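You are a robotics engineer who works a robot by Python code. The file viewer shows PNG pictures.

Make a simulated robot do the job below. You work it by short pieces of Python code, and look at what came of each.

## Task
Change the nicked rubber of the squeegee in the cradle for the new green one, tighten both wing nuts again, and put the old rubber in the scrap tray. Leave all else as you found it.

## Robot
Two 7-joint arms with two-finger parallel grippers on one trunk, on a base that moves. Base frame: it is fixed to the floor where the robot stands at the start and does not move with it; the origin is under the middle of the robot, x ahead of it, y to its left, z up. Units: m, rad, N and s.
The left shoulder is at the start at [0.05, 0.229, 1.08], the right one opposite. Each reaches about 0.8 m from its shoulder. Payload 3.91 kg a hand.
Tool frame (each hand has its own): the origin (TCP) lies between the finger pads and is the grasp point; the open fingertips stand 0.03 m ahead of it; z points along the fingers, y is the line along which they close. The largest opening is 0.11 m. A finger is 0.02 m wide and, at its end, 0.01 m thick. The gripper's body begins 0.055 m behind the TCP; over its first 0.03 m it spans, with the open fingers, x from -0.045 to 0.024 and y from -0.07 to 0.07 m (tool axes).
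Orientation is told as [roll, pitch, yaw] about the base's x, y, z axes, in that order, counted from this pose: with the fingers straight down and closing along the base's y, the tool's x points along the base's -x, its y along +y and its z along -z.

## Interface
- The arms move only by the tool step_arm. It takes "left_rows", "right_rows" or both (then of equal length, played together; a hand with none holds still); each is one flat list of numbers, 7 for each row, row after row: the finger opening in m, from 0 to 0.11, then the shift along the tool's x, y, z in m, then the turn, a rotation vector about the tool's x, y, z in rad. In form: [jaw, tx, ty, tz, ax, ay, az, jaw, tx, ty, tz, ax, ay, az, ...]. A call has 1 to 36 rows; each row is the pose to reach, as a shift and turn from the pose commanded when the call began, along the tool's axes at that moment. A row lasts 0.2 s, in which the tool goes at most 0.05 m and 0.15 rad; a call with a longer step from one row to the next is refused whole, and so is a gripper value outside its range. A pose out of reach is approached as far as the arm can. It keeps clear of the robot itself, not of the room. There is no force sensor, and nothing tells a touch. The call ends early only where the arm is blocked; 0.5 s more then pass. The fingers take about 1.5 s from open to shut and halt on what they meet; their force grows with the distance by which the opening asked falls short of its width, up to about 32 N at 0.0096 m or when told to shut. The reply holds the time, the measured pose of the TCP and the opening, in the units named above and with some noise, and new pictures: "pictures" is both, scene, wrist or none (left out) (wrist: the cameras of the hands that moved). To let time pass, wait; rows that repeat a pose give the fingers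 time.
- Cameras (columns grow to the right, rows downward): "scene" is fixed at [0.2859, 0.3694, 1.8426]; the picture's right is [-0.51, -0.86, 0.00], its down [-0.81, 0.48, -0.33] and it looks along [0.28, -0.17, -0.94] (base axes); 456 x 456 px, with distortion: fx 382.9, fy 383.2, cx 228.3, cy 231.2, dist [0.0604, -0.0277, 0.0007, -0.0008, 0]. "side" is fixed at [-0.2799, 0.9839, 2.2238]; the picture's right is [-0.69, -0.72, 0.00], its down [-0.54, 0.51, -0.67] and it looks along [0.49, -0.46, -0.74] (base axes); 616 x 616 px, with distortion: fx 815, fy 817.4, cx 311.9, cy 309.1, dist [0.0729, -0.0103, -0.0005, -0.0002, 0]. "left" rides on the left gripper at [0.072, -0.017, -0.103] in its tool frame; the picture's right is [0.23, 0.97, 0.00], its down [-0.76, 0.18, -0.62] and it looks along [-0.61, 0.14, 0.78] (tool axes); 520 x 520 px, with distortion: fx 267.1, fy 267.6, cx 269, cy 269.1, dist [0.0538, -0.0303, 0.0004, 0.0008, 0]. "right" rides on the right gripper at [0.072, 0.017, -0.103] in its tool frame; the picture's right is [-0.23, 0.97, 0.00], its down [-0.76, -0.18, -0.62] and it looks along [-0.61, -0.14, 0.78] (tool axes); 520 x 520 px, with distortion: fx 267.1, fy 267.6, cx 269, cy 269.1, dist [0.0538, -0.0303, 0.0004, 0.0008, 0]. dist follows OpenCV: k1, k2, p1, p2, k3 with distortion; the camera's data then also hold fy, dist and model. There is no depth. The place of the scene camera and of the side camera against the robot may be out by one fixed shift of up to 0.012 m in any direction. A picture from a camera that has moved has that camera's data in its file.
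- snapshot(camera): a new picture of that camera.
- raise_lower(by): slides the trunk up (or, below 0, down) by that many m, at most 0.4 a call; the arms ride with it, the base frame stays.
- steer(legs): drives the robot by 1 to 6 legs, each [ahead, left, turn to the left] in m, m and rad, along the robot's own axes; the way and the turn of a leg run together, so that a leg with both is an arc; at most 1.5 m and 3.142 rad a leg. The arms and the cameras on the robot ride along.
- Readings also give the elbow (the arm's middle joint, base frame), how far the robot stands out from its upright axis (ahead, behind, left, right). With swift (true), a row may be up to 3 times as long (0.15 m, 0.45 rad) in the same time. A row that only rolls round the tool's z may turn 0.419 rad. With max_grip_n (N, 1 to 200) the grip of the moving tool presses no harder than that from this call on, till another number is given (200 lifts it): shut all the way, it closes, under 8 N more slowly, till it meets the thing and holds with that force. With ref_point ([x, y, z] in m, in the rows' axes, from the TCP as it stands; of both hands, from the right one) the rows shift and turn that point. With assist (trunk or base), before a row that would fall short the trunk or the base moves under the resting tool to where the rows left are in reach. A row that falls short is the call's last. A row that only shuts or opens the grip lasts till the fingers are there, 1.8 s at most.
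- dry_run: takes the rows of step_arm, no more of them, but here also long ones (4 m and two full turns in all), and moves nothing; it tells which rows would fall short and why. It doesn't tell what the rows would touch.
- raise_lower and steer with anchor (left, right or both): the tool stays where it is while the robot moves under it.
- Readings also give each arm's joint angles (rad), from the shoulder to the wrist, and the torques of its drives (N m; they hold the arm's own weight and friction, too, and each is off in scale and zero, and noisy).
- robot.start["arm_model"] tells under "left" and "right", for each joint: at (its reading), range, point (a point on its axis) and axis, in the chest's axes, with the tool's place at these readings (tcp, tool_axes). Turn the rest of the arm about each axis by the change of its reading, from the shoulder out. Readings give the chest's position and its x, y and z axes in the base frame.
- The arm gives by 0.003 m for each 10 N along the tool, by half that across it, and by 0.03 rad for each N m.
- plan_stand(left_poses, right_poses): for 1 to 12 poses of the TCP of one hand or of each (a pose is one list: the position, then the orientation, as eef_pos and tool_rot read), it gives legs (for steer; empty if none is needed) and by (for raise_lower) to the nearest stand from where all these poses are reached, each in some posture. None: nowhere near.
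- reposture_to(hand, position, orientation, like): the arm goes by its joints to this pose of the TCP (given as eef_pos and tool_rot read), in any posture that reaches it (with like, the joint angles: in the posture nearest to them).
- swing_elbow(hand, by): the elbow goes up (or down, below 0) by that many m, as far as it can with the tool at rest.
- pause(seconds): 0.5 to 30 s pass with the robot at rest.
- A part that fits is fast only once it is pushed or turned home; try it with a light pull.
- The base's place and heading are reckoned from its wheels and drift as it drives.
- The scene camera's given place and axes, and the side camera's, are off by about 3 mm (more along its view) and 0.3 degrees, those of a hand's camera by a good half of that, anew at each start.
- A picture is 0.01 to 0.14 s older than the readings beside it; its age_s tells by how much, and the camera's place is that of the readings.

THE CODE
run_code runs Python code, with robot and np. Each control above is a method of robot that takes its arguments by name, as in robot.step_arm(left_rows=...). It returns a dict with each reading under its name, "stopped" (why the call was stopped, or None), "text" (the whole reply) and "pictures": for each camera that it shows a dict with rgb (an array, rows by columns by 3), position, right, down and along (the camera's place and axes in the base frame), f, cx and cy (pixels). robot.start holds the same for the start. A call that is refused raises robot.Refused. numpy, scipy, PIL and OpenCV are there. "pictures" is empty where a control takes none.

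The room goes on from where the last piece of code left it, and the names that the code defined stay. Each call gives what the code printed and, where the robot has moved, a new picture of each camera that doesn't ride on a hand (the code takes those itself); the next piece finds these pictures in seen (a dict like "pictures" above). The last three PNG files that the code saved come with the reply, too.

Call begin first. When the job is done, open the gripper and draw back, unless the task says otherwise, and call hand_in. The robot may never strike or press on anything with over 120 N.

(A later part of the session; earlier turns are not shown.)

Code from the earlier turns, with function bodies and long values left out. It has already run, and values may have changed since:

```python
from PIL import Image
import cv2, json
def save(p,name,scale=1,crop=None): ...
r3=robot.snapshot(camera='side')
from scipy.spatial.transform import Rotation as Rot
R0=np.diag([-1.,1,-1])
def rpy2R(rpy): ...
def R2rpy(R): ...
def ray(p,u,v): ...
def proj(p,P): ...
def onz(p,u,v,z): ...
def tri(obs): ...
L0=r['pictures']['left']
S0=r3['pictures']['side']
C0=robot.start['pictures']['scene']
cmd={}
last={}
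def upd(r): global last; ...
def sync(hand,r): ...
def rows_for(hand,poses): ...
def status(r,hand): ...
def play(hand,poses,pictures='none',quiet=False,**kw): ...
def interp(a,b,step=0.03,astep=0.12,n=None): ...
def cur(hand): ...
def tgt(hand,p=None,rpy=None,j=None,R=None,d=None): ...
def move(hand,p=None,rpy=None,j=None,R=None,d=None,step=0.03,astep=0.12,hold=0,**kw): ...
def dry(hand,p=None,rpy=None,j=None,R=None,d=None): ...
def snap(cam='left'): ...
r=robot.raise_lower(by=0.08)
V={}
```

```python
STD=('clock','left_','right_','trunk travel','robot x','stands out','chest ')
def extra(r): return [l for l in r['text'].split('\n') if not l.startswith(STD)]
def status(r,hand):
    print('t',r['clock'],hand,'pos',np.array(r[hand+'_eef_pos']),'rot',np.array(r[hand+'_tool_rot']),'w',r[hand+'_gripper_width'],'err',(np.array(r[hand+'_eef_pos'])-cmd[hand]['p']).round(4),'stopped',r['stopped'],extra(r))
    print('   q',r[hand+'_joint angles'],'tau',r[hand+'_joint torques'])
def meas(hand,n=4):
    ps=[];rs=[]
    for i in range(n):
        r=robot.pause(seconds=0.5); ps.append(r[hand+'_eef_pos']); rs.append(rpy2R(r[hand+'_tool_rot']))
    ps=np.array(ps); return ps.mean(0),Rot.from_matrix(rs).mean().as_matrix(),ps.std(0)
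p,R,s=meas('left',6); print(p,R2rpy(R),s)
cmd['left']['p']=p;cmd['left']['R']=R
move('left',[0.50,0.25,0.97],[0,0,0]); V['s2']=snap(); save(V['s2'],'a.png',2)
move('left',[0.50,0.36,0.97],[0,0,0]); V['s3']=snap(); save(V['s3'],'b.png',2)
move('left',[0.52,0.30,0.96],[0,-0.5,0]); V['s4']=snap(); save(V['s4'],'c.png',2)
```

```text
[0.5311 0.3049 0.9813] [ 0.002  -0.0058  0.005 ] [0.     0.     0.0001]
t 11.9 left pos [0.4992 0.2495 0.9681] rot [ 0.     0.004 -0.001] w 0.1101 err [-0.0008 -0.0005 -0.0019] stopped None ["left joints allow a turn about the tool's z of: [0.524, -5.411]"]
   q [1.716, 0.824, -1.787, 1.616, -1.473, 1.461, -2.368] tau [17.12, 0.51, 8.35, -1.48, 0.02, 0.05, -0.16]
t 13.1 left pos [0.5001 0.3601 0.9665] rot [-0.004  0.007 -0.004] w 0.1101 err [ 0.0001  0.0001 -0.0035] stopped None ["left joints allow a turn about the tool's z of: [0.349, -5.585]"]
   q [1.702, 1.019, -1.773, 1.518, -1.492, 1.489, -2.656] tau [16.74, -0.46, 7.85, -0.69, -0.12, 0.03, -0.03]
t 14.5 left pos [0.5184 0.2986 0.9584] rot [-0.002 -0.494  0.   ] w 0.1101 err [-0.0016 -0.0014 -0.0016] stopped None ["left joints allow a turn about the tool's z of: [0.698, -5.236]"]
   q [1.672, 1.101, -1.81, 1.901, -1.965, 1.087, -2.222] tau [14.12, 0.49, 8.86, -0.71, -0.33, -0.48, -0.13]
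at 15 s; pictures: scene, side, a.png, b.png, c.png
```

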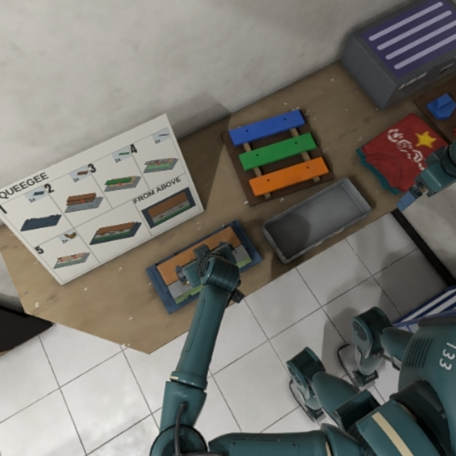

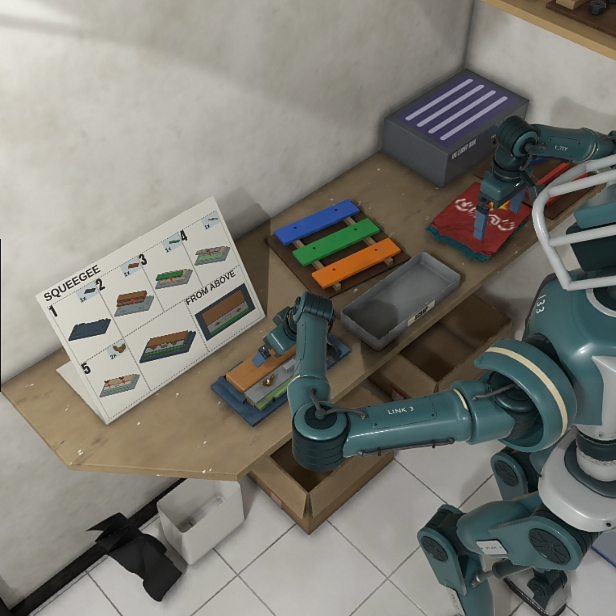

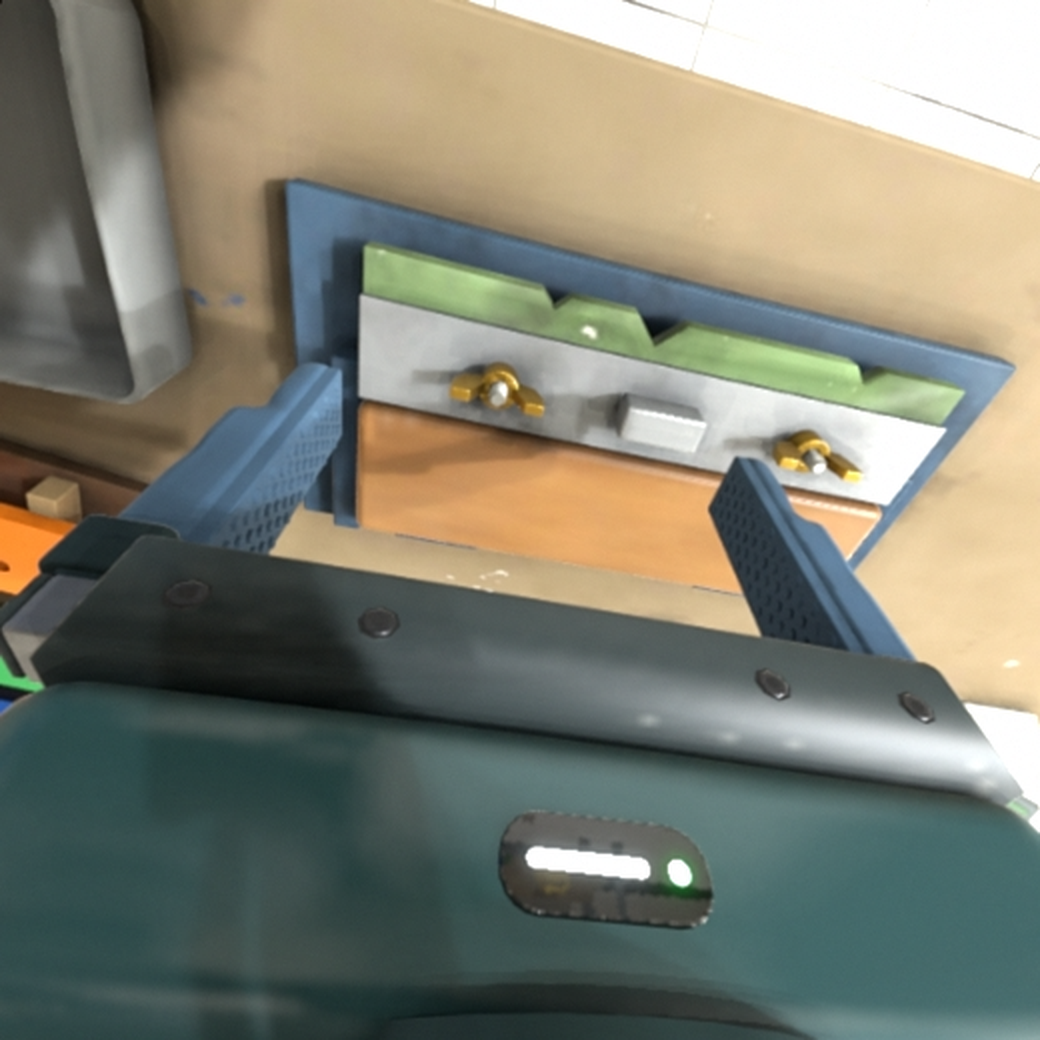

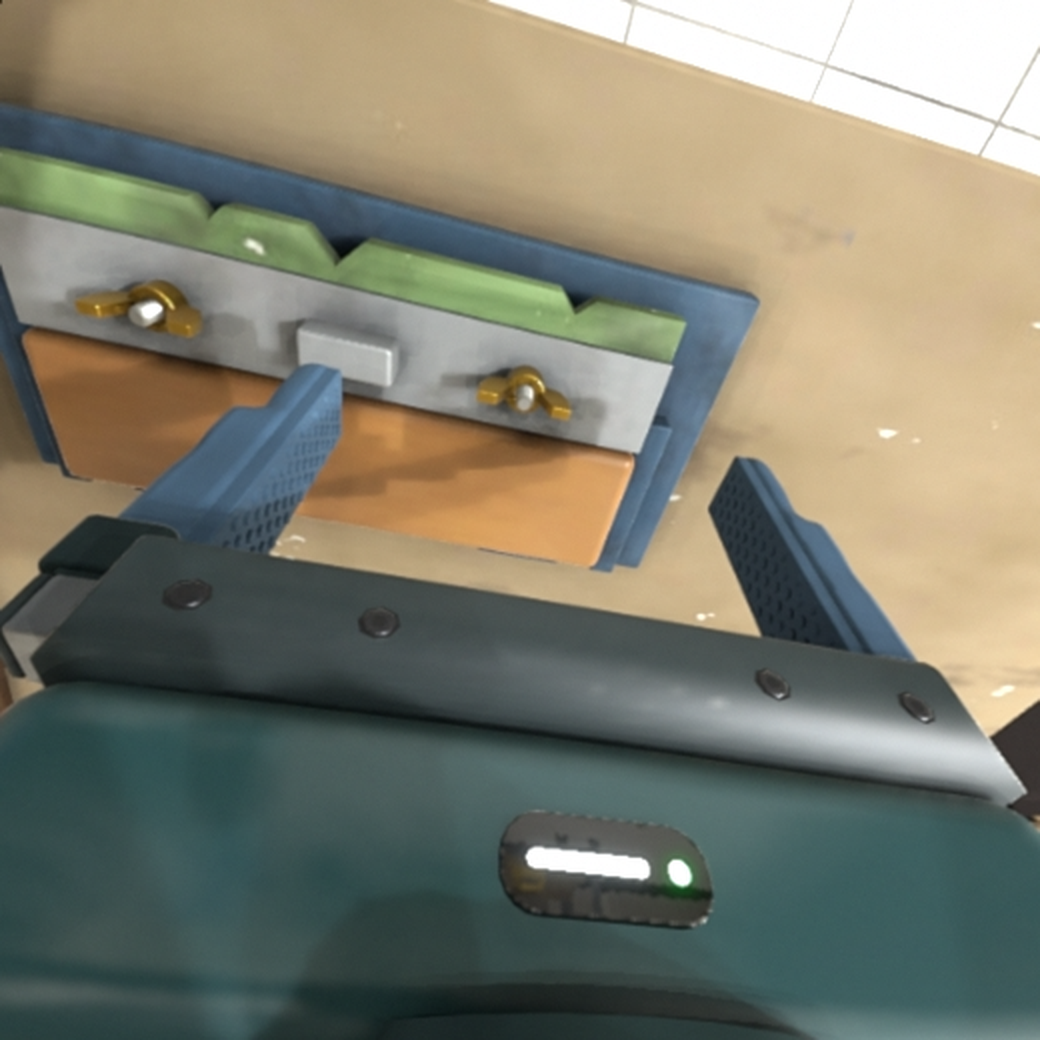

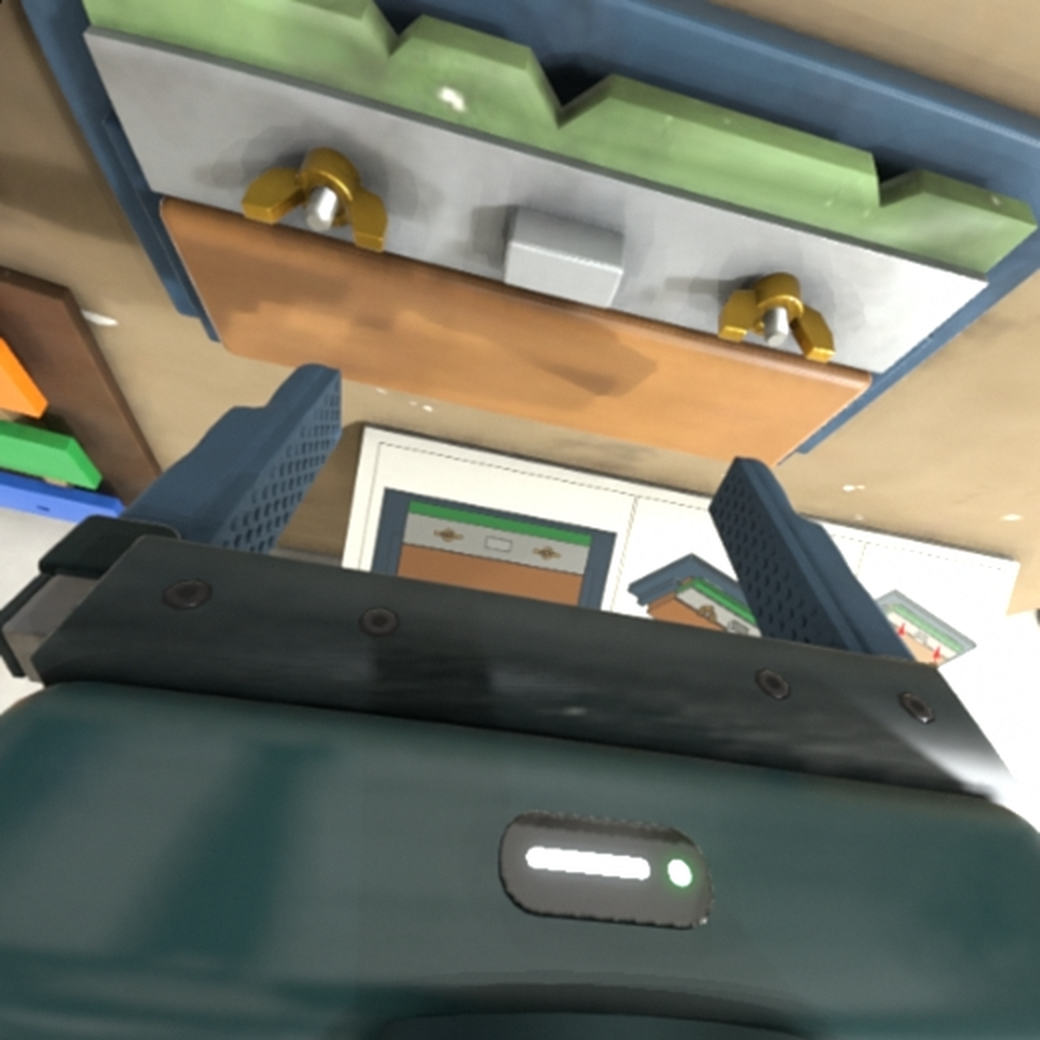

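```python
def T(name,**o):
    obs=[(V[k],(u+0.5)/2-0.5,(v+0.5)/2-0.5) for k,(u,v) in o.items()]
    X,e=tri(obs); print(name,X,e); return X
V['s0']=L0
T('stud R top',s0=(571,266),s1=(341,242),s2=(497,396),s3=(143,316),s4=(319,220))
T('stud L top',s0=(820,330),s1=(704,338),s2=(817,465),s3=(525,402),s4=(775,337))
T('strip nearR',s0=(468,183),s1=(179,121),s2=(360,294),s4=(85,34))
T('strip nearL',s0=(922,304),s1=(847,303),s2=(946,428),s3=(672,365),s4=(985,283))
T('strip farR',s0=(457,274),s1=(197,253),s2=(359,397),s3=(19,321),s4=(153,191))
T('strip farL',s0=(877,376),s1=(795,397),s2=(886,505),s3=(639,453),s4=(880,373))
T('rub nearR',s0=(473,144),s1=(179,62),s2=(364,246))
T('rub nearL',s0=(936,270),s1=(867,258),s2=(965,391),s3=(686,322),s4=(1036,226))
T('block farR',s1=(485,300),s2=(621,436),s4=(504,281))
T('block farL',s1=(571,320),s2=(695,452),s3=(389,387),s4=(609,307))
T('block nearL',s1=(578,284),s2=(705,423),s3=(394,350),s4=(622,268))
T('block nearR',s1=(492,262),s2=(629,404),s3=(299,330),s4=(510,241))
T('cradle nearR',s0=(412,97),s1=(106,5),s2=(288,182))
T('cradle nearL',s0=(977,258),s1=(929,241),s2=(1014,367),s3=(759,299))
T('wood nearL',s0=(871,381),s1=(788,404),s2=(881,512),s3=(634,459),s4=(870,381))
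T('wing RR',s1=(290,233),s2=(461,394),s3=(88,306),s4=(260,212))
T('wing RL',s1=(379,258),s2=(534,409),s3=(182,330),s4=(369,243))
T('wing LR',s1=(671,333),s2=(789,464),s3=(488,397),s4=(732,334))
T('wing LL',s1=(741,349),s2=(851,475),s3=(560,413),s4=(820,354))
T('speck',s0=(735,128),s1=(583,55),s2=(708,216),s3=(398,125))
def ortho(p,z,x0,x1,y0,y1,res=0.00025):
    # image: up = +x, left = +y
    xs=np.arange(x1,x0,-res);ys=np.arange(y1,y0,-res)
    Y,X=np.meshgrid(ys,xs)
    P=np.stack([X.ravel(),Y.ravel(),np.full(X.size,z)],1)-np.array(p['position'])
    c=P@np.array([p['right'],p['down'],p['along']]).T
    x=c[:,0]/c[:,2];y=c[:,1]/c[:,2];k1,k2,p1,p2,k3=p['dist'];r2=x*x+y*y
    f=1+k1*r2+k2*r2*r2
    u=(x*f+2*p1*x*y+p2*(r2+2*x*x))*p['f']+p['cx'];v=(y*f+p1*(r2+2*y*y)+2*p2*x*y)*p.get('fy',p['f'])+p['cy']
    u[(r2>2.5)|(c[:,2]<0)]=-1
    im=cv2.remap(p['rgb'],u.reshape(X.shape).astype('f4'),v.reshape(X.shape).astype('f4'),cv2.INTER_CUBIC)
    return im
def grid(im,x0,x1,y0,y1,res,g=0.01):
    im=im.copy()
    for x in np.arange(np.ceil(x0/g)*g,x1,g):
        r=int(round((x1-x)/res)); cv2.line(im,(0,r),(8,r),(255,0,0),1); cv2.putText(im,'%.2f'%x,(10,r+4),0,0.35,(255,0,0),1)
    for y in np.arange(np.ceil(y0/g)*g,y1,g):
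        c=int(round((y1-y)/res)); cv2.line(im,(c,0),(c,8),(255,0,0),1); cv2.putText(im,'%.2f'%y,(c-14,20),0,0.35,(255,0,0),1)
    return im
def zoom(p,P,half=45,s=8):
    u,v=proj(p,P)[0];u=int(round(u));v=int(round(v))
    im=Image.fromarray(p['rgb']).crop((u-half,v-half,u+half,v+half)).resize((2*half*s,2*half*s),Image.BICUBIC)
    return np.array(im),(u-half,v-half,s)
ims=[zoom(V[k],P,45,5)[0] for P in ([0.507,0.25,0.89],[0.507,0.356,0.89]) for k in ('s1','s2','s4')]
Image.fromarray(np.vstack([np.hstack(ims[:3]),np.hstack(ims[3:])])).save('a.png')
```

```text
stud R top [0.5025 0.2355 0.9002] [0.0007, 0.0006, 0.0009, 0.0011, 0.002]
stud L top [0.5025 0.3538 0.9009] [0.0002, 0.0007, 0.0009, 0.0012, 0.0014]
strip nearR [0.4853 0.1863 0.8856] [0.0005, 0.0004, 0.0007, 0.0016]
strip nearL [0.4844 0.4021 0.8857] [0.0004, 0.0007, 0.0008, 0.0012, 0.0016]
strip farR [0.5204 0.1864 0.8855] [0.0005, 0.0006, 0.0002, 0.0011, 0.0016]
strip farL [0.5198 0.4029 0.8854] [0.0007, 0.0007, 0.0009, 0.0011, 0.0015]
rub nearR [0.4717 0.1855 0.8805] [0.0002, 0.0002, 0.0002]
rub nearL [0.4708 0.4024 0.8815] [0.0006, 0.0004, 0.0005, 0.0013, 0.0015]
block farR [0.5069 0.2804 0.9014] [0.0005, 0.0008, 0.0007]
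block farL [0.5075 0.3091 0.8997] [0.0006, 0.0006, 0.0008, 0.0009]
block nearL [0.497 0.309 0.897] [0.0008, 0.0005, 0.0016, 0.0015]
block nearR [0.4966 0.2805 0.8983] [0.0003, 0.0013, 0.001, 0.0016]
cradle nearR [0.4632 0.1566 0.8621] [0.0002, 0.0002, 0.0004]
cradle nearL [0.4624 0.4335 0.8592] [0.0001, 0.0002, 0.0003, 0.0004]
wood nearL [0.5225 0.4013 0.8867] [0.0002, 0.0008, 0.0004, 0.0015, 0.0015]
wing RR [0.5019 0.2235 0.9047] [0.0012, 0.0004, 0.0014, 0.0014]
wing RL [0.5026 0.2482 0.9039] [0.0008, 0.0008, 0.0012, 0.0014]
wing LR [0.5025 0.3415 0.9038] [0.0006, 0.0004, 0.0013, 0.0012]
wing LL [0.5023 0.3661 0.9035] [0.0005, 0.0009, 0.001, 0.0013]
speck [0.4418 0.2976 0.8465] [0.0004, 0.001, 0.0003, 0.0005]
at 15 s; pictures: a.png
```

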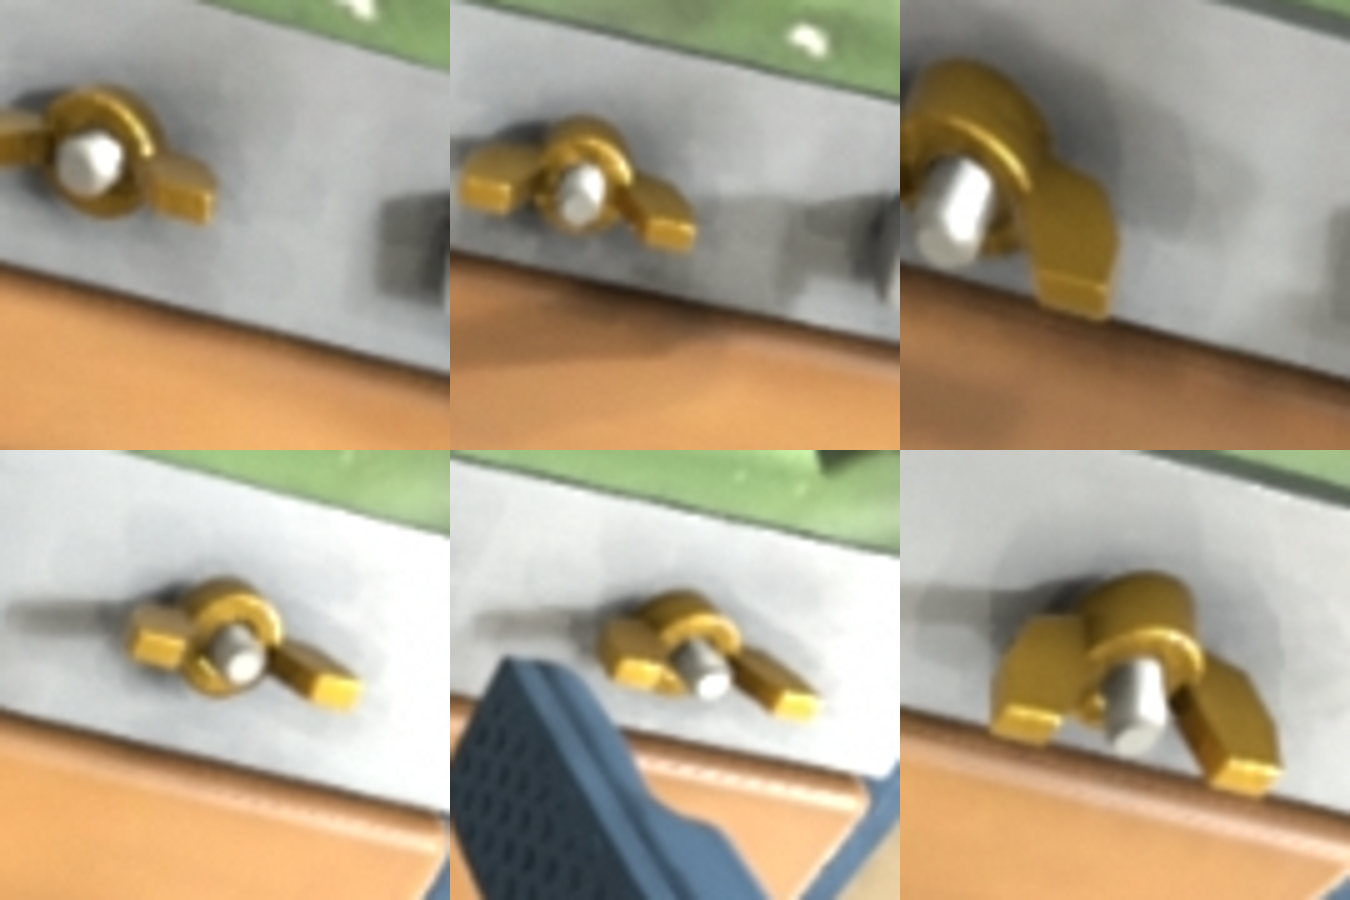

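```python
def mpose(r,hand='left'): return np.array(r[hand+'_eef_pos'],float),rpy2R(r[hand+'_tool_rot'])
def shot(name,hand='left'):
    p=snap(hand); p['tp'],p['tR']=mpose(last,hand); p['q']=last[hand+'_joint angles']; V[name]=p; return p
def yawR(y): return rpy2R([0,0,y])
def spin(hand,dyaw,dz=0,rate=0.35,j=None,**kw):
    p,R,j0=cur(hand);n=max(1,int(np.ceil(abs(dyaw)/rate)))
    ps=[(p+np.array([0,0,dz*k/n]),Rot.from_rotvec([0,0,dyaw*k/n]).as_matrix()@R,j0 if j is None else j) for k in range(1,n+1)]
    out=None
    m=max(1,int(2.9/abs(dyaw/n))) if dyaw else 36
    for i in range(0,n,m): out=play(hand,ps[i:i+m],**kw)
    return out
move('left',[0.5025,0.295,0.965],[0,0,0],hold=1)
shot('c0')
for i in range(1,7):
    spin('left',0.85); r=robot.pause(seconds=0.5);upd(r); print('   after',r['left_eef_pos'],r['left_tool_rot']); shot('c%d'%i)
Image.fromarray(np.vstack([np.hstack([V['c%d'%i]['rgb'][:330] for i in (1,2,3)]),np.hstack([V['c%d'%i]['rgb'][:330] for i in (4,5,6)])])).save('a.png')
```

```text
t 15.9 left pos [0.5017 0.2937 0.9638] rot [-0.007  0.007 -0.001] w 0.1101 err [-0.0008 -0.0013 -0.0012] stopped None ["left joints allow a turn about the tool's z of: [0.524, -5.411]"]
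   q [1.698, 0.911, -1.773, 1.581, -1.484, 1.47, -2.487] tau [16.77, -0.33, 8.0, -1.22, -0.08, 0.07, -0.09]
t 17.0 left pos [0.5018 0.2942 0.9637] rot [0.001 0.005 0.854] w 0.1101 err [-0.0007 -0.0008 -0.0013] stopped None ["left joints allow a turn about the tool's z of: [1.222, -4.712]"]
   q [1.745, 0.908, -1.822, 1.585, -1.461, 1.457, -1.63] tau [17.07, -0.71, 8.2, -1.2, 0.01, 0.04, -0.08]
   after [0.5018, 0.294, 0.9637] [-0.001, 0.005, 0.85]
t 18.5 left pos [0.5019 0.2941 0.9641] rot [0.005 0.001 1.703] w 0.1101 err [-0.0006 -0.0009 -0.0009] stopped None ["left joints allow a turn about the tool's z of: [2.094, -3.84]"]
   q [1.742, 0.904, -1.831, 1.58, -1.459, 1.447, -0.785] tau [16.76, 0.46, 8.06, -0.99, -0.15, -0.15, -0.13]
   after [0.502, 0.2942, 0.9635] [0.006, 0.002, 1.699]
t 20.0 left pos [0.5016 0.2936 0.9635] rot [ 0.01  -0.004  2.552] w 0.1101 err [-0.0009 -0.0014 -0.0015] stopped None ["left joints allow a turn about the tool's z of: [2.967, -2.967]"]
   q [1.735, 0.906, -1.822, 1.581, -1.461, 1.452, 0.065] tau [17.27, 0.11, 8.56, -0.43, -0.18, -0.14, -0.08]
   after [0.5016, 0.2937, 0.9637] [0.009, -0.001, 2.547]
t 21.5 left pos [0.5011 0.2934 0.9635] rot [ 0.    -0.003 -2.884] w 0.1101 err [-0.0014 -0.0016 -0.0015] stopped None ["left joints allow a turn about the tool's z of: [3.84, -2.094]"]
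   q [1.778, 0.902, -1.871, 1.588, -1.442, 1.435, 0.915] tau [16.94, -0.59, 8.34, -1.44, -0.11, 0.0, -0.08]
   after [0.5011, 0.2933, 0.9635] [0.0, -0.003, -2.886]
t 23.3 left pos [0.5015 0.2936 0.9635] rot [-0.002 -0.003 -2.035] w 0.1101 err [-0.001  -0.0014 -0.0015] stopped None ["left joints allow a turn about the tool's z of: [4.712, -1.222]"]
   q [1.801, 0.897, -1.899, 1.585, -1.426, 1.426, 1.761] tau [17.3, -0.35, 8.07, -1.49, 0.01, 0.07, -0.13]
   after [0.5012, 0.2936, 0.9637] [-0.002, -0.003, -2.035]
t 25.0 left pos [0.5015 0.2935 0.9631] rot [-0.004 -0.001 -1.186] w 0.1101 err [-0.001  -0.0015 -0.0019] stopped None ["left joints allow a turn about the tool's z of: [5.585, -0.349]"]
   q [1.815, 0.894, -1.927, 1.587, -1.415, 1.405, 2.609] tau [17.34, -0.02, 8.42, -1.4, -0.05, 0.15, -0.13]
   after [0.5013, 0.2935, 0.9635] [-0.004, -0.001, -1.187]
at 26 s; pictures: scene, side, a.png
```

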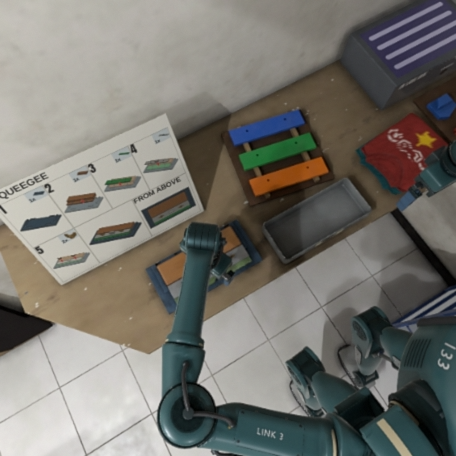

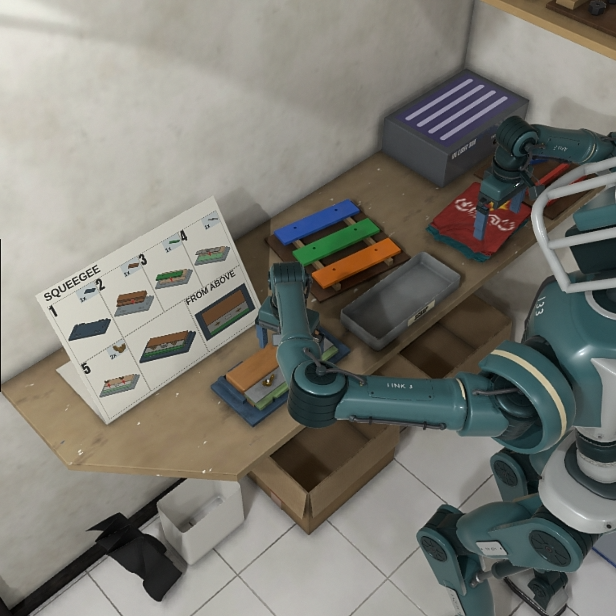

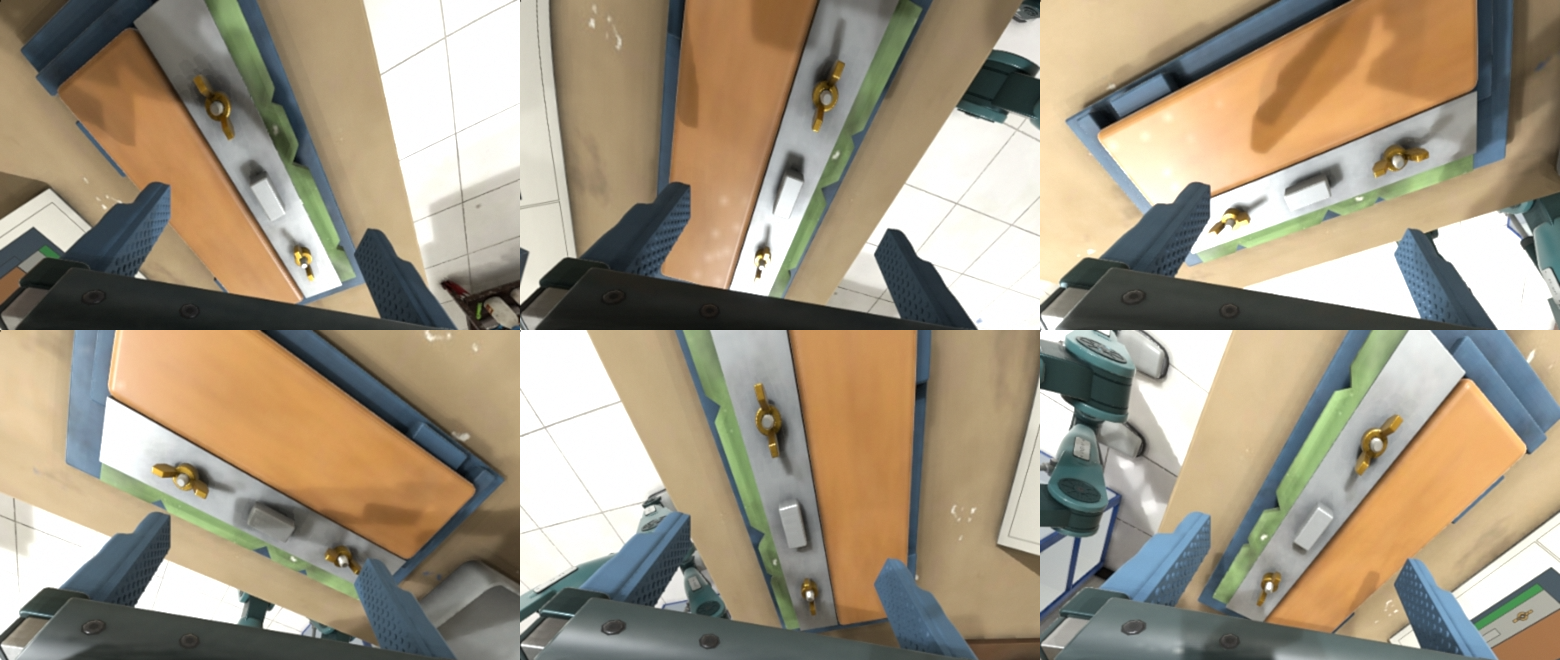

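```python
cmd['left']['p']=cmd['left']['p']+np.array([-0.001,-0.0012,-0.0014])
keys=['s1','s2','s3','c0','c1','c2','c3','c4','c5','c6']
def tile(p,P,half=0.02,res=0.00016,cross=True):
    im=ortho(p,P[2],P[0]-half,P[0]+half,P[1]-half,P[1]+half,res)
    n=int(round(2*half/res)); im=np.ascontiguousarray(im[:n,:n])
    if cross:
        c=n//2
        for a,b in (((c-12,c),(c-4,c)),((c+4,c),(c+12,c)),((c,c-12),(c,c-4)),((c,c+4),(c,c+12))): cv2.line(im,a,b,(255,0,0),1)
    return im
def sheet(ims,nc):
    while len(ims)%nc: ims=ims+[np.zeros_like(ims[0])]
    return np.vstack([np.hstack(ims[i:i+nc]) for i in range(0,len(ims),nc)])
ims=[tile(V[k],P) for P in ([0.5025,0.2355,0.9037],[0.5025,0.3538,0.9037]) for k in keys]
Image.fromarray(sheet(ims,5)).save('a.png')
ims=[grid(ortho(V[k],0.8855,0.46,0.54,0.17,0.42,0.00033),0.46,0.54,0.17,0.42,0.00033,0.02) for k in keys]
Image.fromarray(sheet(ims,2)).save('b.png')
```

```text
at 26 s; pictures: a.png, b.png
```

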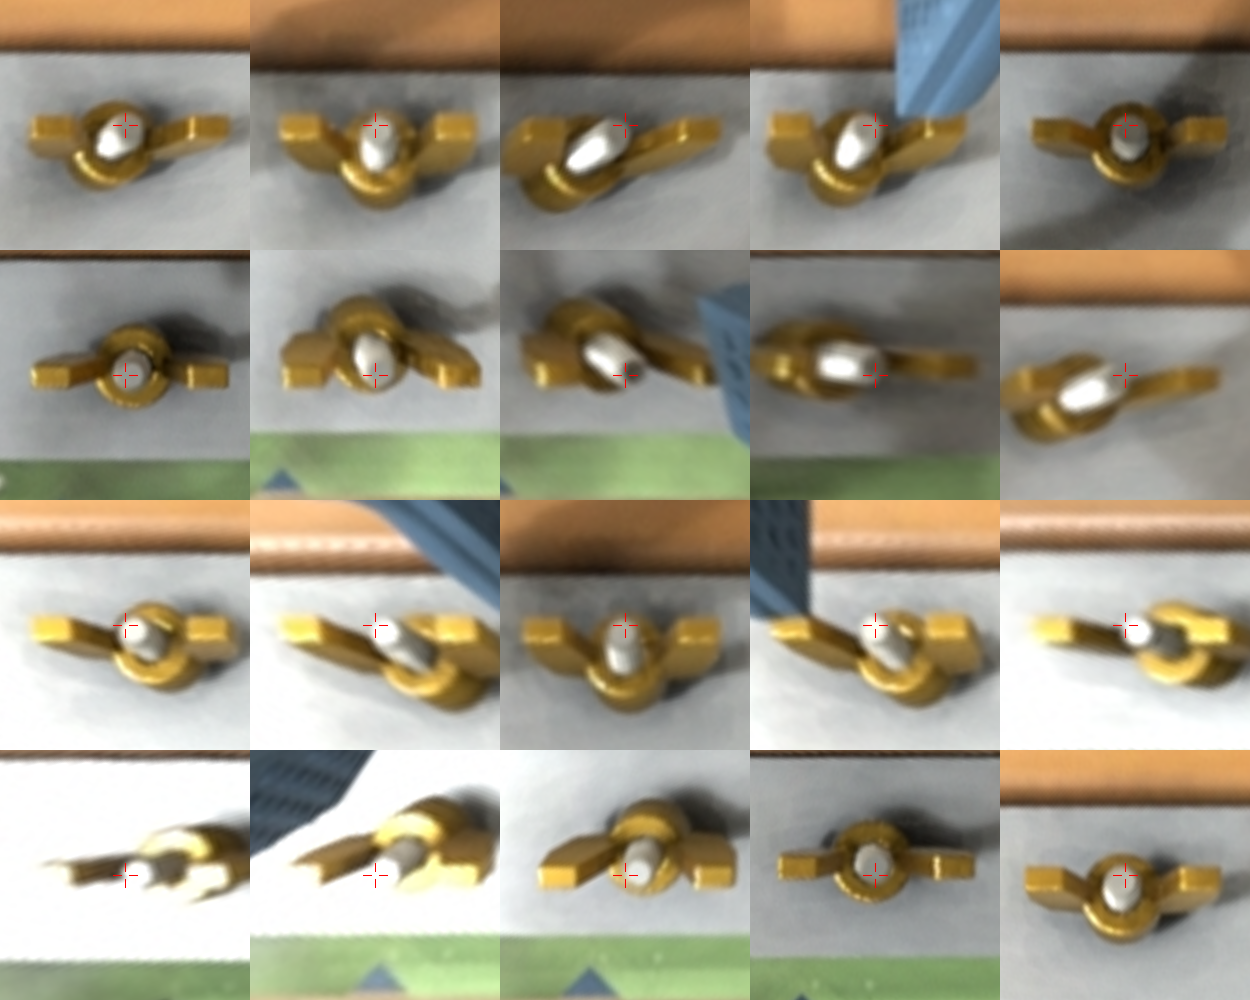

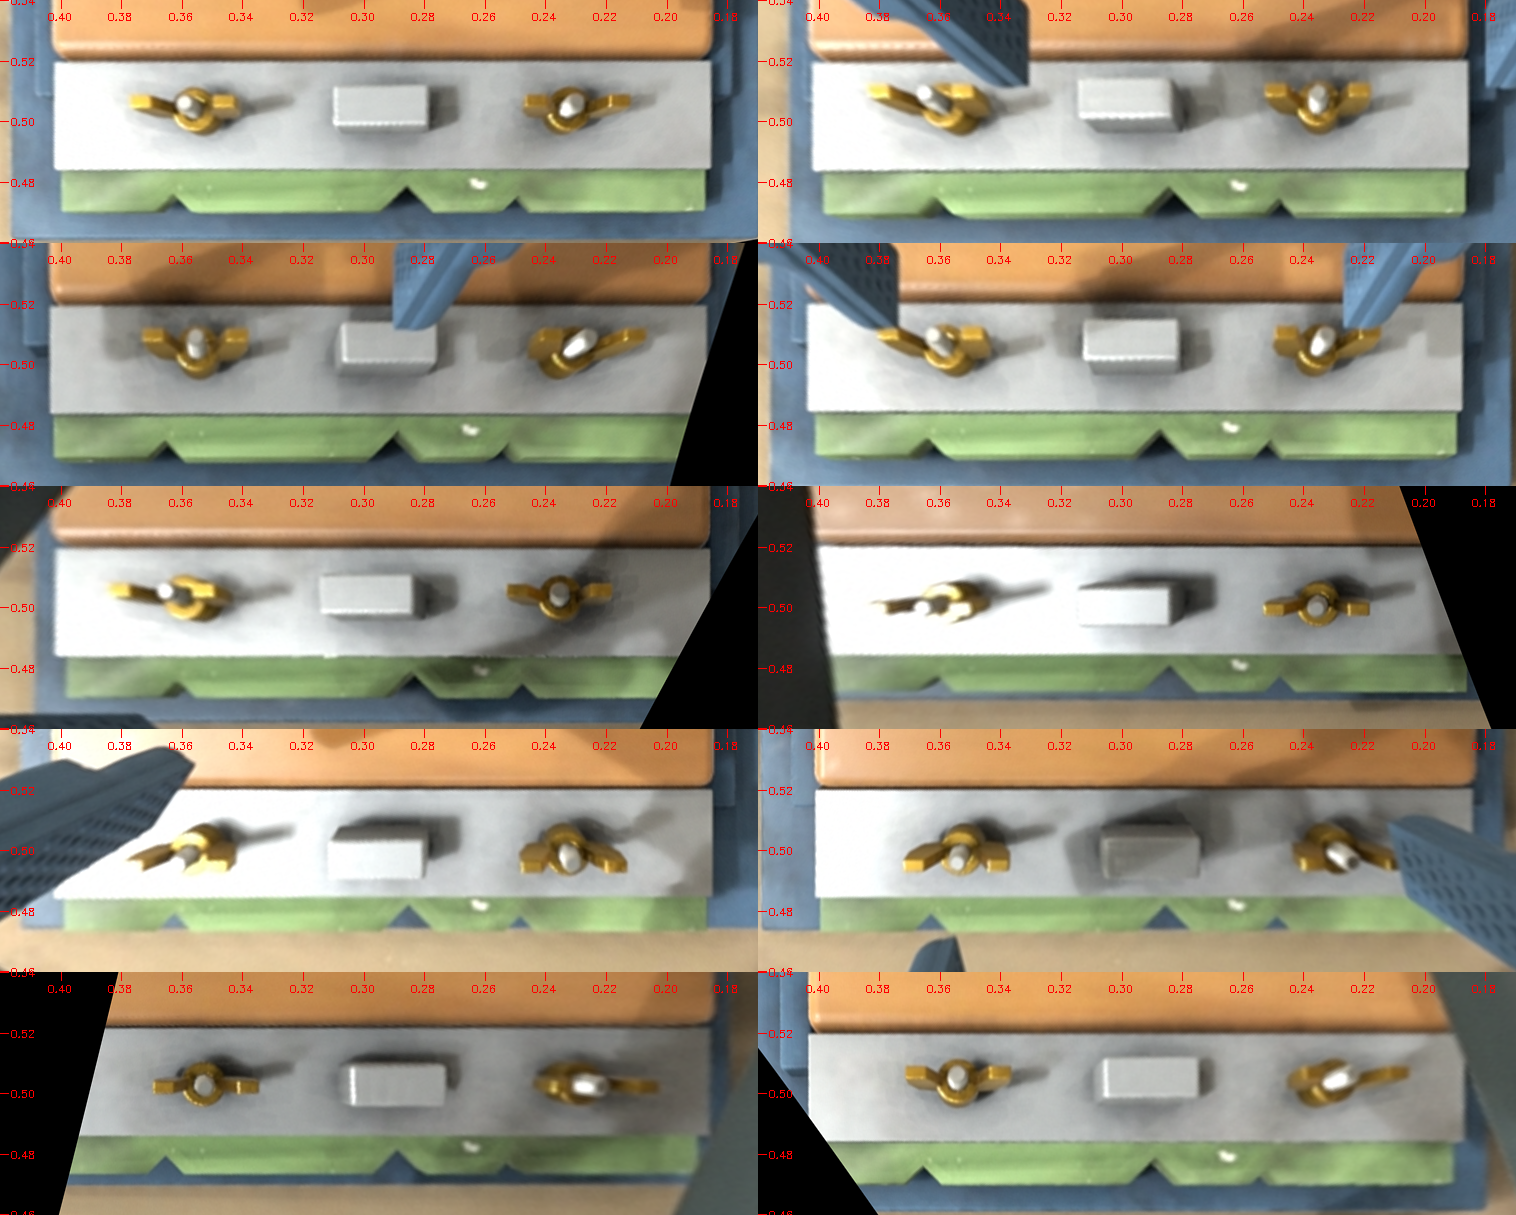

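```python
from scipy.optimize import least_squares
picks={'RL':dict(s1=(51,127),s2=(49,127),s3=(40,128),c0=(41,125),c1=(51,131),c2=(50,127),c3=(52,128),c4=(54,127)),
'RR':dict(s1=(208,128),s2=(207,126),s3=(200,128),c1=(207,130),c2=(208,127),c3=(210,128),c5=(207,117),c6=(199,128)),
'LL':dict(s1=(51,130),s2=(50,130),s3=(43,129),c0=(41,127),c1=(51,131),c4=(59,128),c5=(47,118),c6=(45,129)),
'LR':dict(s1=(207,130),s2=(207,130),s3=(201,129),c0=(198,127),c1=(208,131),c3=(212,126),c4=(216,127),c5=(205,118),c6=(202,129))}
OBS=[]
for n,d in picks.items():
    c=np.array([0.5025,0.2355 if n[0]=='R' else 0.3538,0.9037])
    for k,(u,v) in d.items():
        OBS.append((n,k,proj(V[k],c+np.array([(125-v)*0.00016,(125-u)*0.00016,0]))[0]))
def add(n,**o):
    for k,(u,v) in o.items(): OBS.append((n,k,np.array([(u+0.5)/2-0.5,(v+0.5)/2-0.5])))
add('RR',s4=(260,212));add('RL',s4=(369,243));add('LR',s4=(732,334));add('LL',s4=(820,354))
add('snR',s0=(468,183),s1=(179,121),s2=(360,294),s4=(85,34))
add('snL',s0=(922,304),s1=(847,303),s2=(946,428),s3=(672,365),s4=(985,283))
add('cnR',s0=(412,97),s1=(106,5),s2=(288,182))
add('cnL',s0=(977,258),s1=(929,241),s2=(1014,367),s3=(759,299))
add('speck',s0=(735,128),s1=(583,55),s2=(708,216),s3=(398,125))
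# white spot on the rubber from the ortho sheet
for i,(k,(u,v)) in enumerate(zip(keys,[(478,184),(1239-758,186),(470,430-243),(1230-758,428-243),(481,671-486),(1239-758,665-486),(480,905-729),(1237-758,905-729),(472,1147-972),(1227-758,1156-972)])):
    OBS.append(('spot',k,proj(V[k],[0.54-v*0.00033,0.42-u*0.00033,0.8855])[0]))
def corr(p,x):
    M=np.array([p['right'],p['down'],p['along']]).T
    U,_,Vt=np.linalg.svd(M);M=U@Vt
    q=dict(p);M2=M@Rot.from_rotvec(x[3:6]).as_matrix()
    q['position']=np.array(p['position'])+M@x[:3];q['right'],q['down'],q['along']=M2.T
    return q
names=sorted(set(o[0] for o in OBS))
X0=np.array([tri([(V[k],*uv) for n,k,uv in OBS if n==m])[0] for m in names])
def res(z):
    X=z[6:].reshape(-1,3);out=[]
    for n,k,uv in OBS:
        out+=list((proj(corr(V[k],z[:6]),X[names.index(n)])[0]-uv)/0.8)
    return np.r_[out,z[:3]/0.002,z[3:6]/0.003]
z0=np.r_[np.zeros(6),X0.ravel()]
print(np.sqrt(np.mean(res(z0)[:-6]**2))*0.8)
s=least_squares(res,z0,x_scale=0.001);print(np.sqrt(np.mean(s.fun[:-6]**2))*0.8,s.x[:6])
for n,X in zip(names,s.x[6:].reshape(-1,3)): print(n,X)
for k in keys+['s0','s4']:
    e=[s.fun[2*i:2*i+2]*0.8 for i,o in enumerate(OBS) if o[1]==k]; print(k,np.mean(e,0),np.std(e,0))
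CAL=s.x[:6].copy()
```

```text
1.3294975825672177
0.7195553681050946 [-0.0008  0.0027 -0.0041 -0.0005  0.0005 -0.0001]
LL [0.5021 0.3664 0.9071]
LR [0.5021 0.341  0.9073]
RL [0.5024 0.2473 0.9077]
RR [0.5025 0.2219 0.9072]
cnL [0.4622 0.4329 0.8639]
cnR [0.4631 0.1561 0.8675]
snL [0.4844 0.4027 0.8885]
snR [0.4852 0.1848 0.8882]
speck [0.4417 0.2969 0.8511]
spot [0.4799 0.2618 0.8851]
s1 [1.0998 0.3992] [0.4837 0.3226]
s2 [ 0.1362 -0.075 ] [0.3904 0.2758]
s3 [-0.2511  0.0091] [0.3956 0.2927]
c0 [-1.2216 -1.0055] [0.3889 0.1001]
c1 [0.2444 0.3572] [0.1136 0.3841]
c2 [ 0.8958 -0.3011] [0.0438 0.1319]
c3 [ 0.2576 -0.2611] [0.0944 0.3767]
c4 [-0.7715 -1.3712] [0.6534 0.4745]
c5 [-1.0418  0.5539] [0.2091 0.6504]
c6 [0.5276 1.0349] [0.0679 0.1498]
s0 [-0.2812 -0.0391] [0.3466 0.2206]
s4 [-0.5776 -0.1007] [0.6083 0.117 ]
at 26 s; pictures: none, as the robot has not moved
```

```python
print('edge',onz(V['s2'],470/2,2/2,0.85),onz(V['s2'],1035/2,182/2,0.85))
C1=seen['scene'];S1=seen['side']
save(C1,'a.png',4,(130,90,390,330));save(S1,'b.png',4,(200,180,480,440))
dry('left',[0.50,0.46,0.93],[0,-0.8,-1.5])
dry('left',[0.50,0.46,0.93],[0,-0.6,-1.5])
```

```text
edge [0.4076 0.2068 0.85  ] [0.4074 0.4017 0.85  ]
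every row is in reach
every row is in reach
at 26 s; pictures: scene, side, a.png, b.png
```

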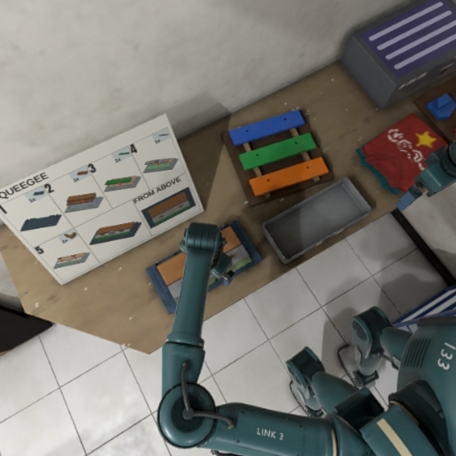

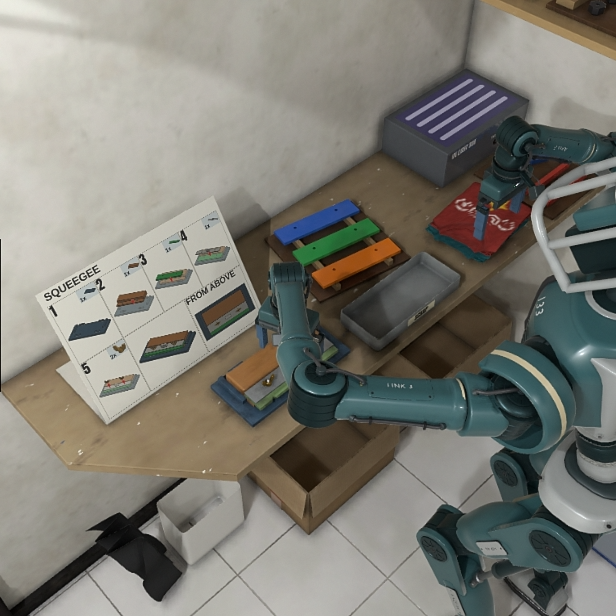

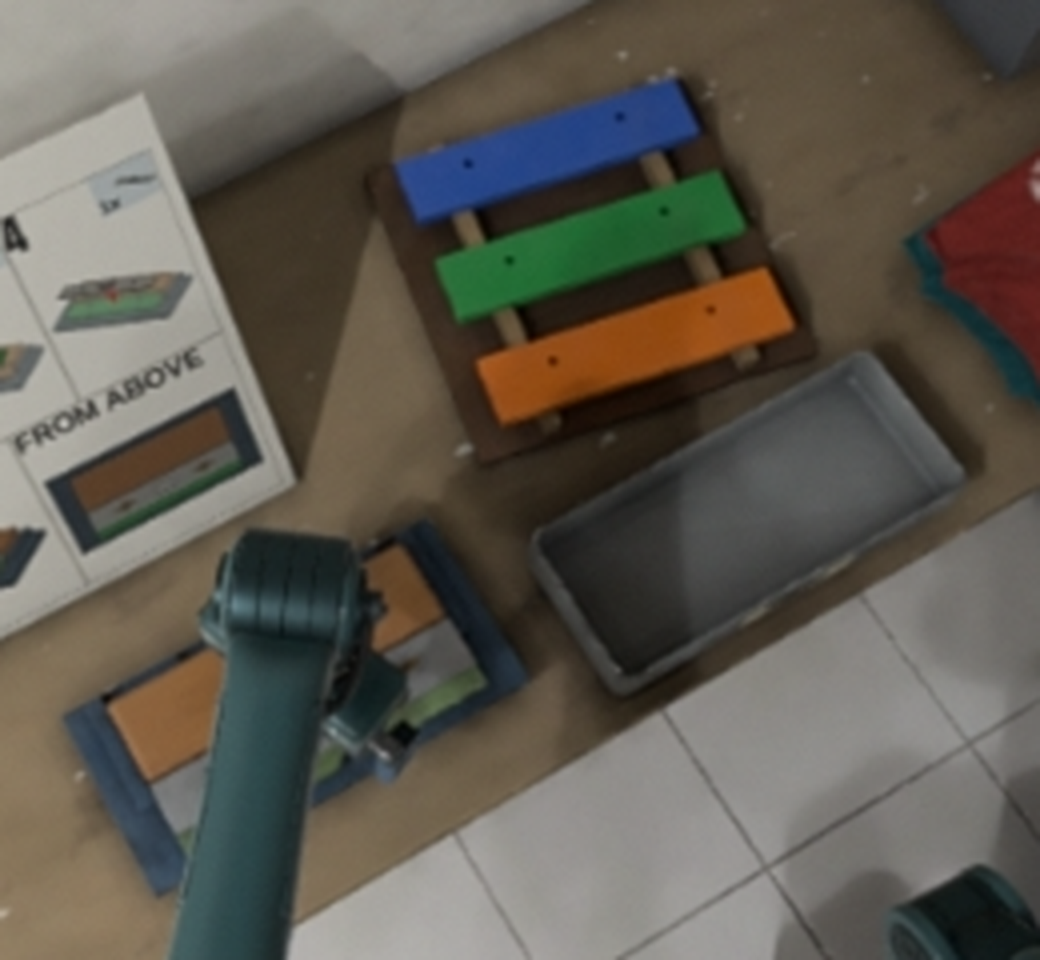

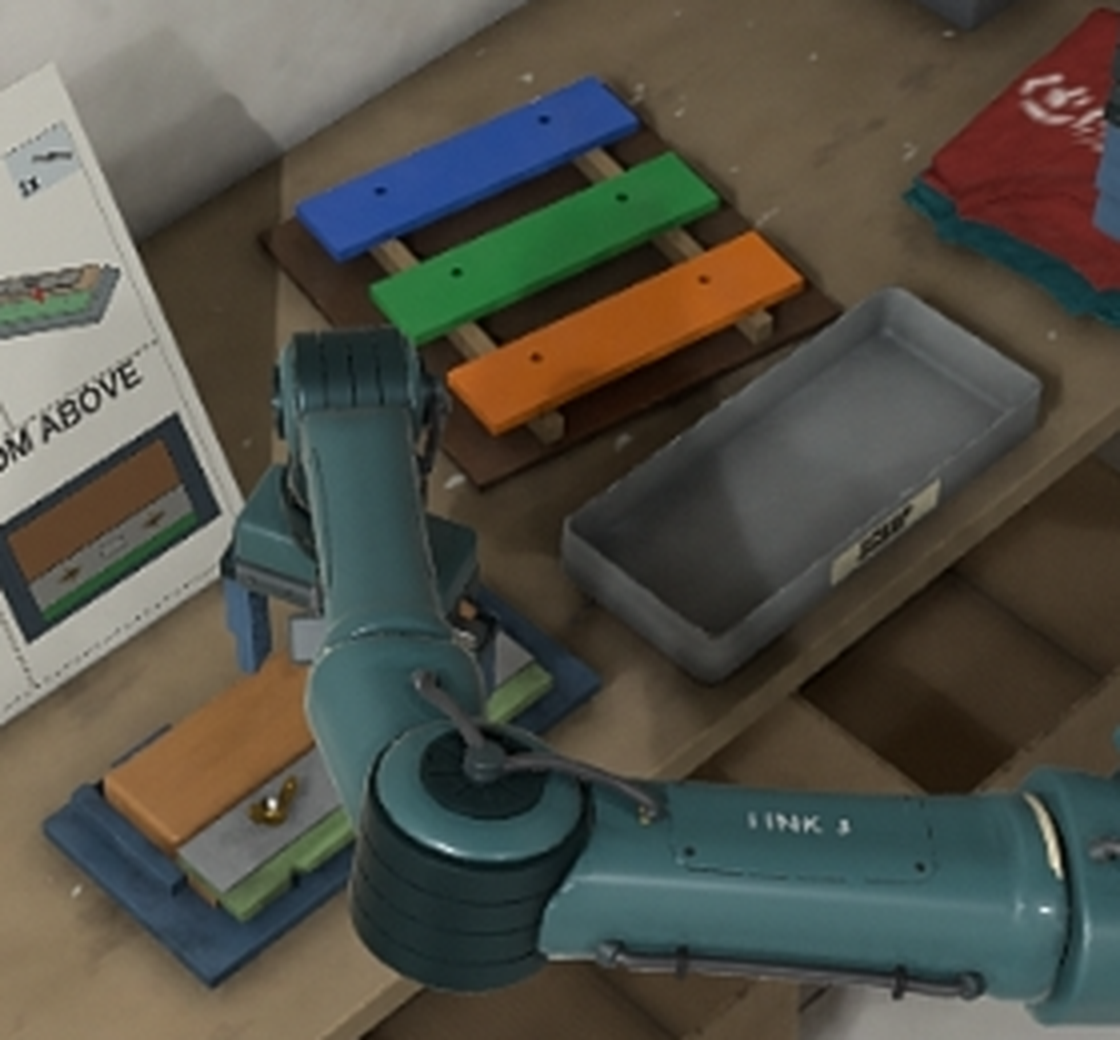

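```python
move('left',[0.50,0.42,0.97],[0,-0.2,-1.45])
move('left',[0.50,0.43,0.925],[0,-0.8,-1.5],step=0.02,hold=1); shot('e1'); save({'rgb':V['e1']['rgb'][:330][::-1,::-1]},'a.png',2.5)
move('left',[0.50,0.42,0.97],[0,-0.2,-1.45])
move('left',[0.47,0.30,0.97],[0,0,-1.45])
spin('left',-(2*np.pi-1.45))
dry('left',[0.445,0.30,0.915],[0,-0.85,0])
```

```text
t 27.0 left pos [0.5005 0.4202 0.971 ] rot [-0.008 -0.202 -1.453] w 0.1101 err [0.0005 0.0002 0.001 ] stopped None ["left joints allow a turn about the tool's z of: [4.887, -1.047]"]
   q [1.754, 1.121, -1.838, 1.34, -1.274, 1.436, 1.873] tau [15.89, -1.2, 8.06, -1.13, 0.02, -0.11, -0.02]
t 28.8 left pos [0.5016 0.4285 0.9247] rot [-0.006 -0.798 -1.499] w 0.1101 err [ 0.0016 -0.0015 -0.0003] stopped None ["left joints allow a turn about the tool's z of: [4.363, -1.745]"]
   q [1.41, 1.094, -1.677, 0.927, -0.681, 1.477, 1.326] tau [16.15, 3.2, 6.75, -1.26, 0.53, 0.32, -0.13]
t 30.4 left pos [0.4998 0.4206 0.9697] rot [ 0.003 -0.199 -1.455] w 0.1101 err [-0.0002  0.0006 -0.0003] stopped None ["left joints allow a turn about the tool's z of: [4.887, -1.047]"]
   q [1.719, 1.129, -1.803, 1.349, -1.297, 1.426, 1.874] tau [15.1, -1.03, 8.17, -1.44, 0.11, -0.09, -0.13]
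t 31.9 left pos [0.4695 0.301  0.9705] rot [-0.005  0.001 -1.451] w 0.1101 err [-0.0005  0.001   0.0005] stopped None ["left joints allow a turn about the tool's z of: [5.411, -0.524]"]
   q [1.761, 1.002, -1.824, 1.728, -1.48, 1.468, 2.398] tau [15.18, -0.5, 8.89, -1.06, -0.01, -0.03, -0.13]
t 33.9 left pos [0.4699 0.3002 0.9701] rot [ 0.005 -0.003  2.067] w 0.1101 err [-0.0001  0.0002  0.0001] stopped None ["left joints allow a turn about the tool's z of: [2.618, -3.316]"]
   q [1.756, 1.0, -1.803, 1.724, -1.48, 1.487, -0.367] tau [15.62, -0.77, 8.56, -1.12, 0.0, 0.07, -0.11]
t 35.5 left pos [0.4697 0.3001 0.9702] rot [ 0.     0.007 -0.006] w 0.1101 err [-0.0003  0.0001  0.0002] stopped None ["left joints allow a turn about the tool's z of: [0.524, -5.411]"]
   q [1.707, 1.007, -1.747, 1.724, -1.503, 1.506, -2.438] tau [15.87, -0.33, 7.9, -0.83, -0.13, 0.1, -0.01]
every row is in reach
at 35 s; pictures: scene, side, a.png
```

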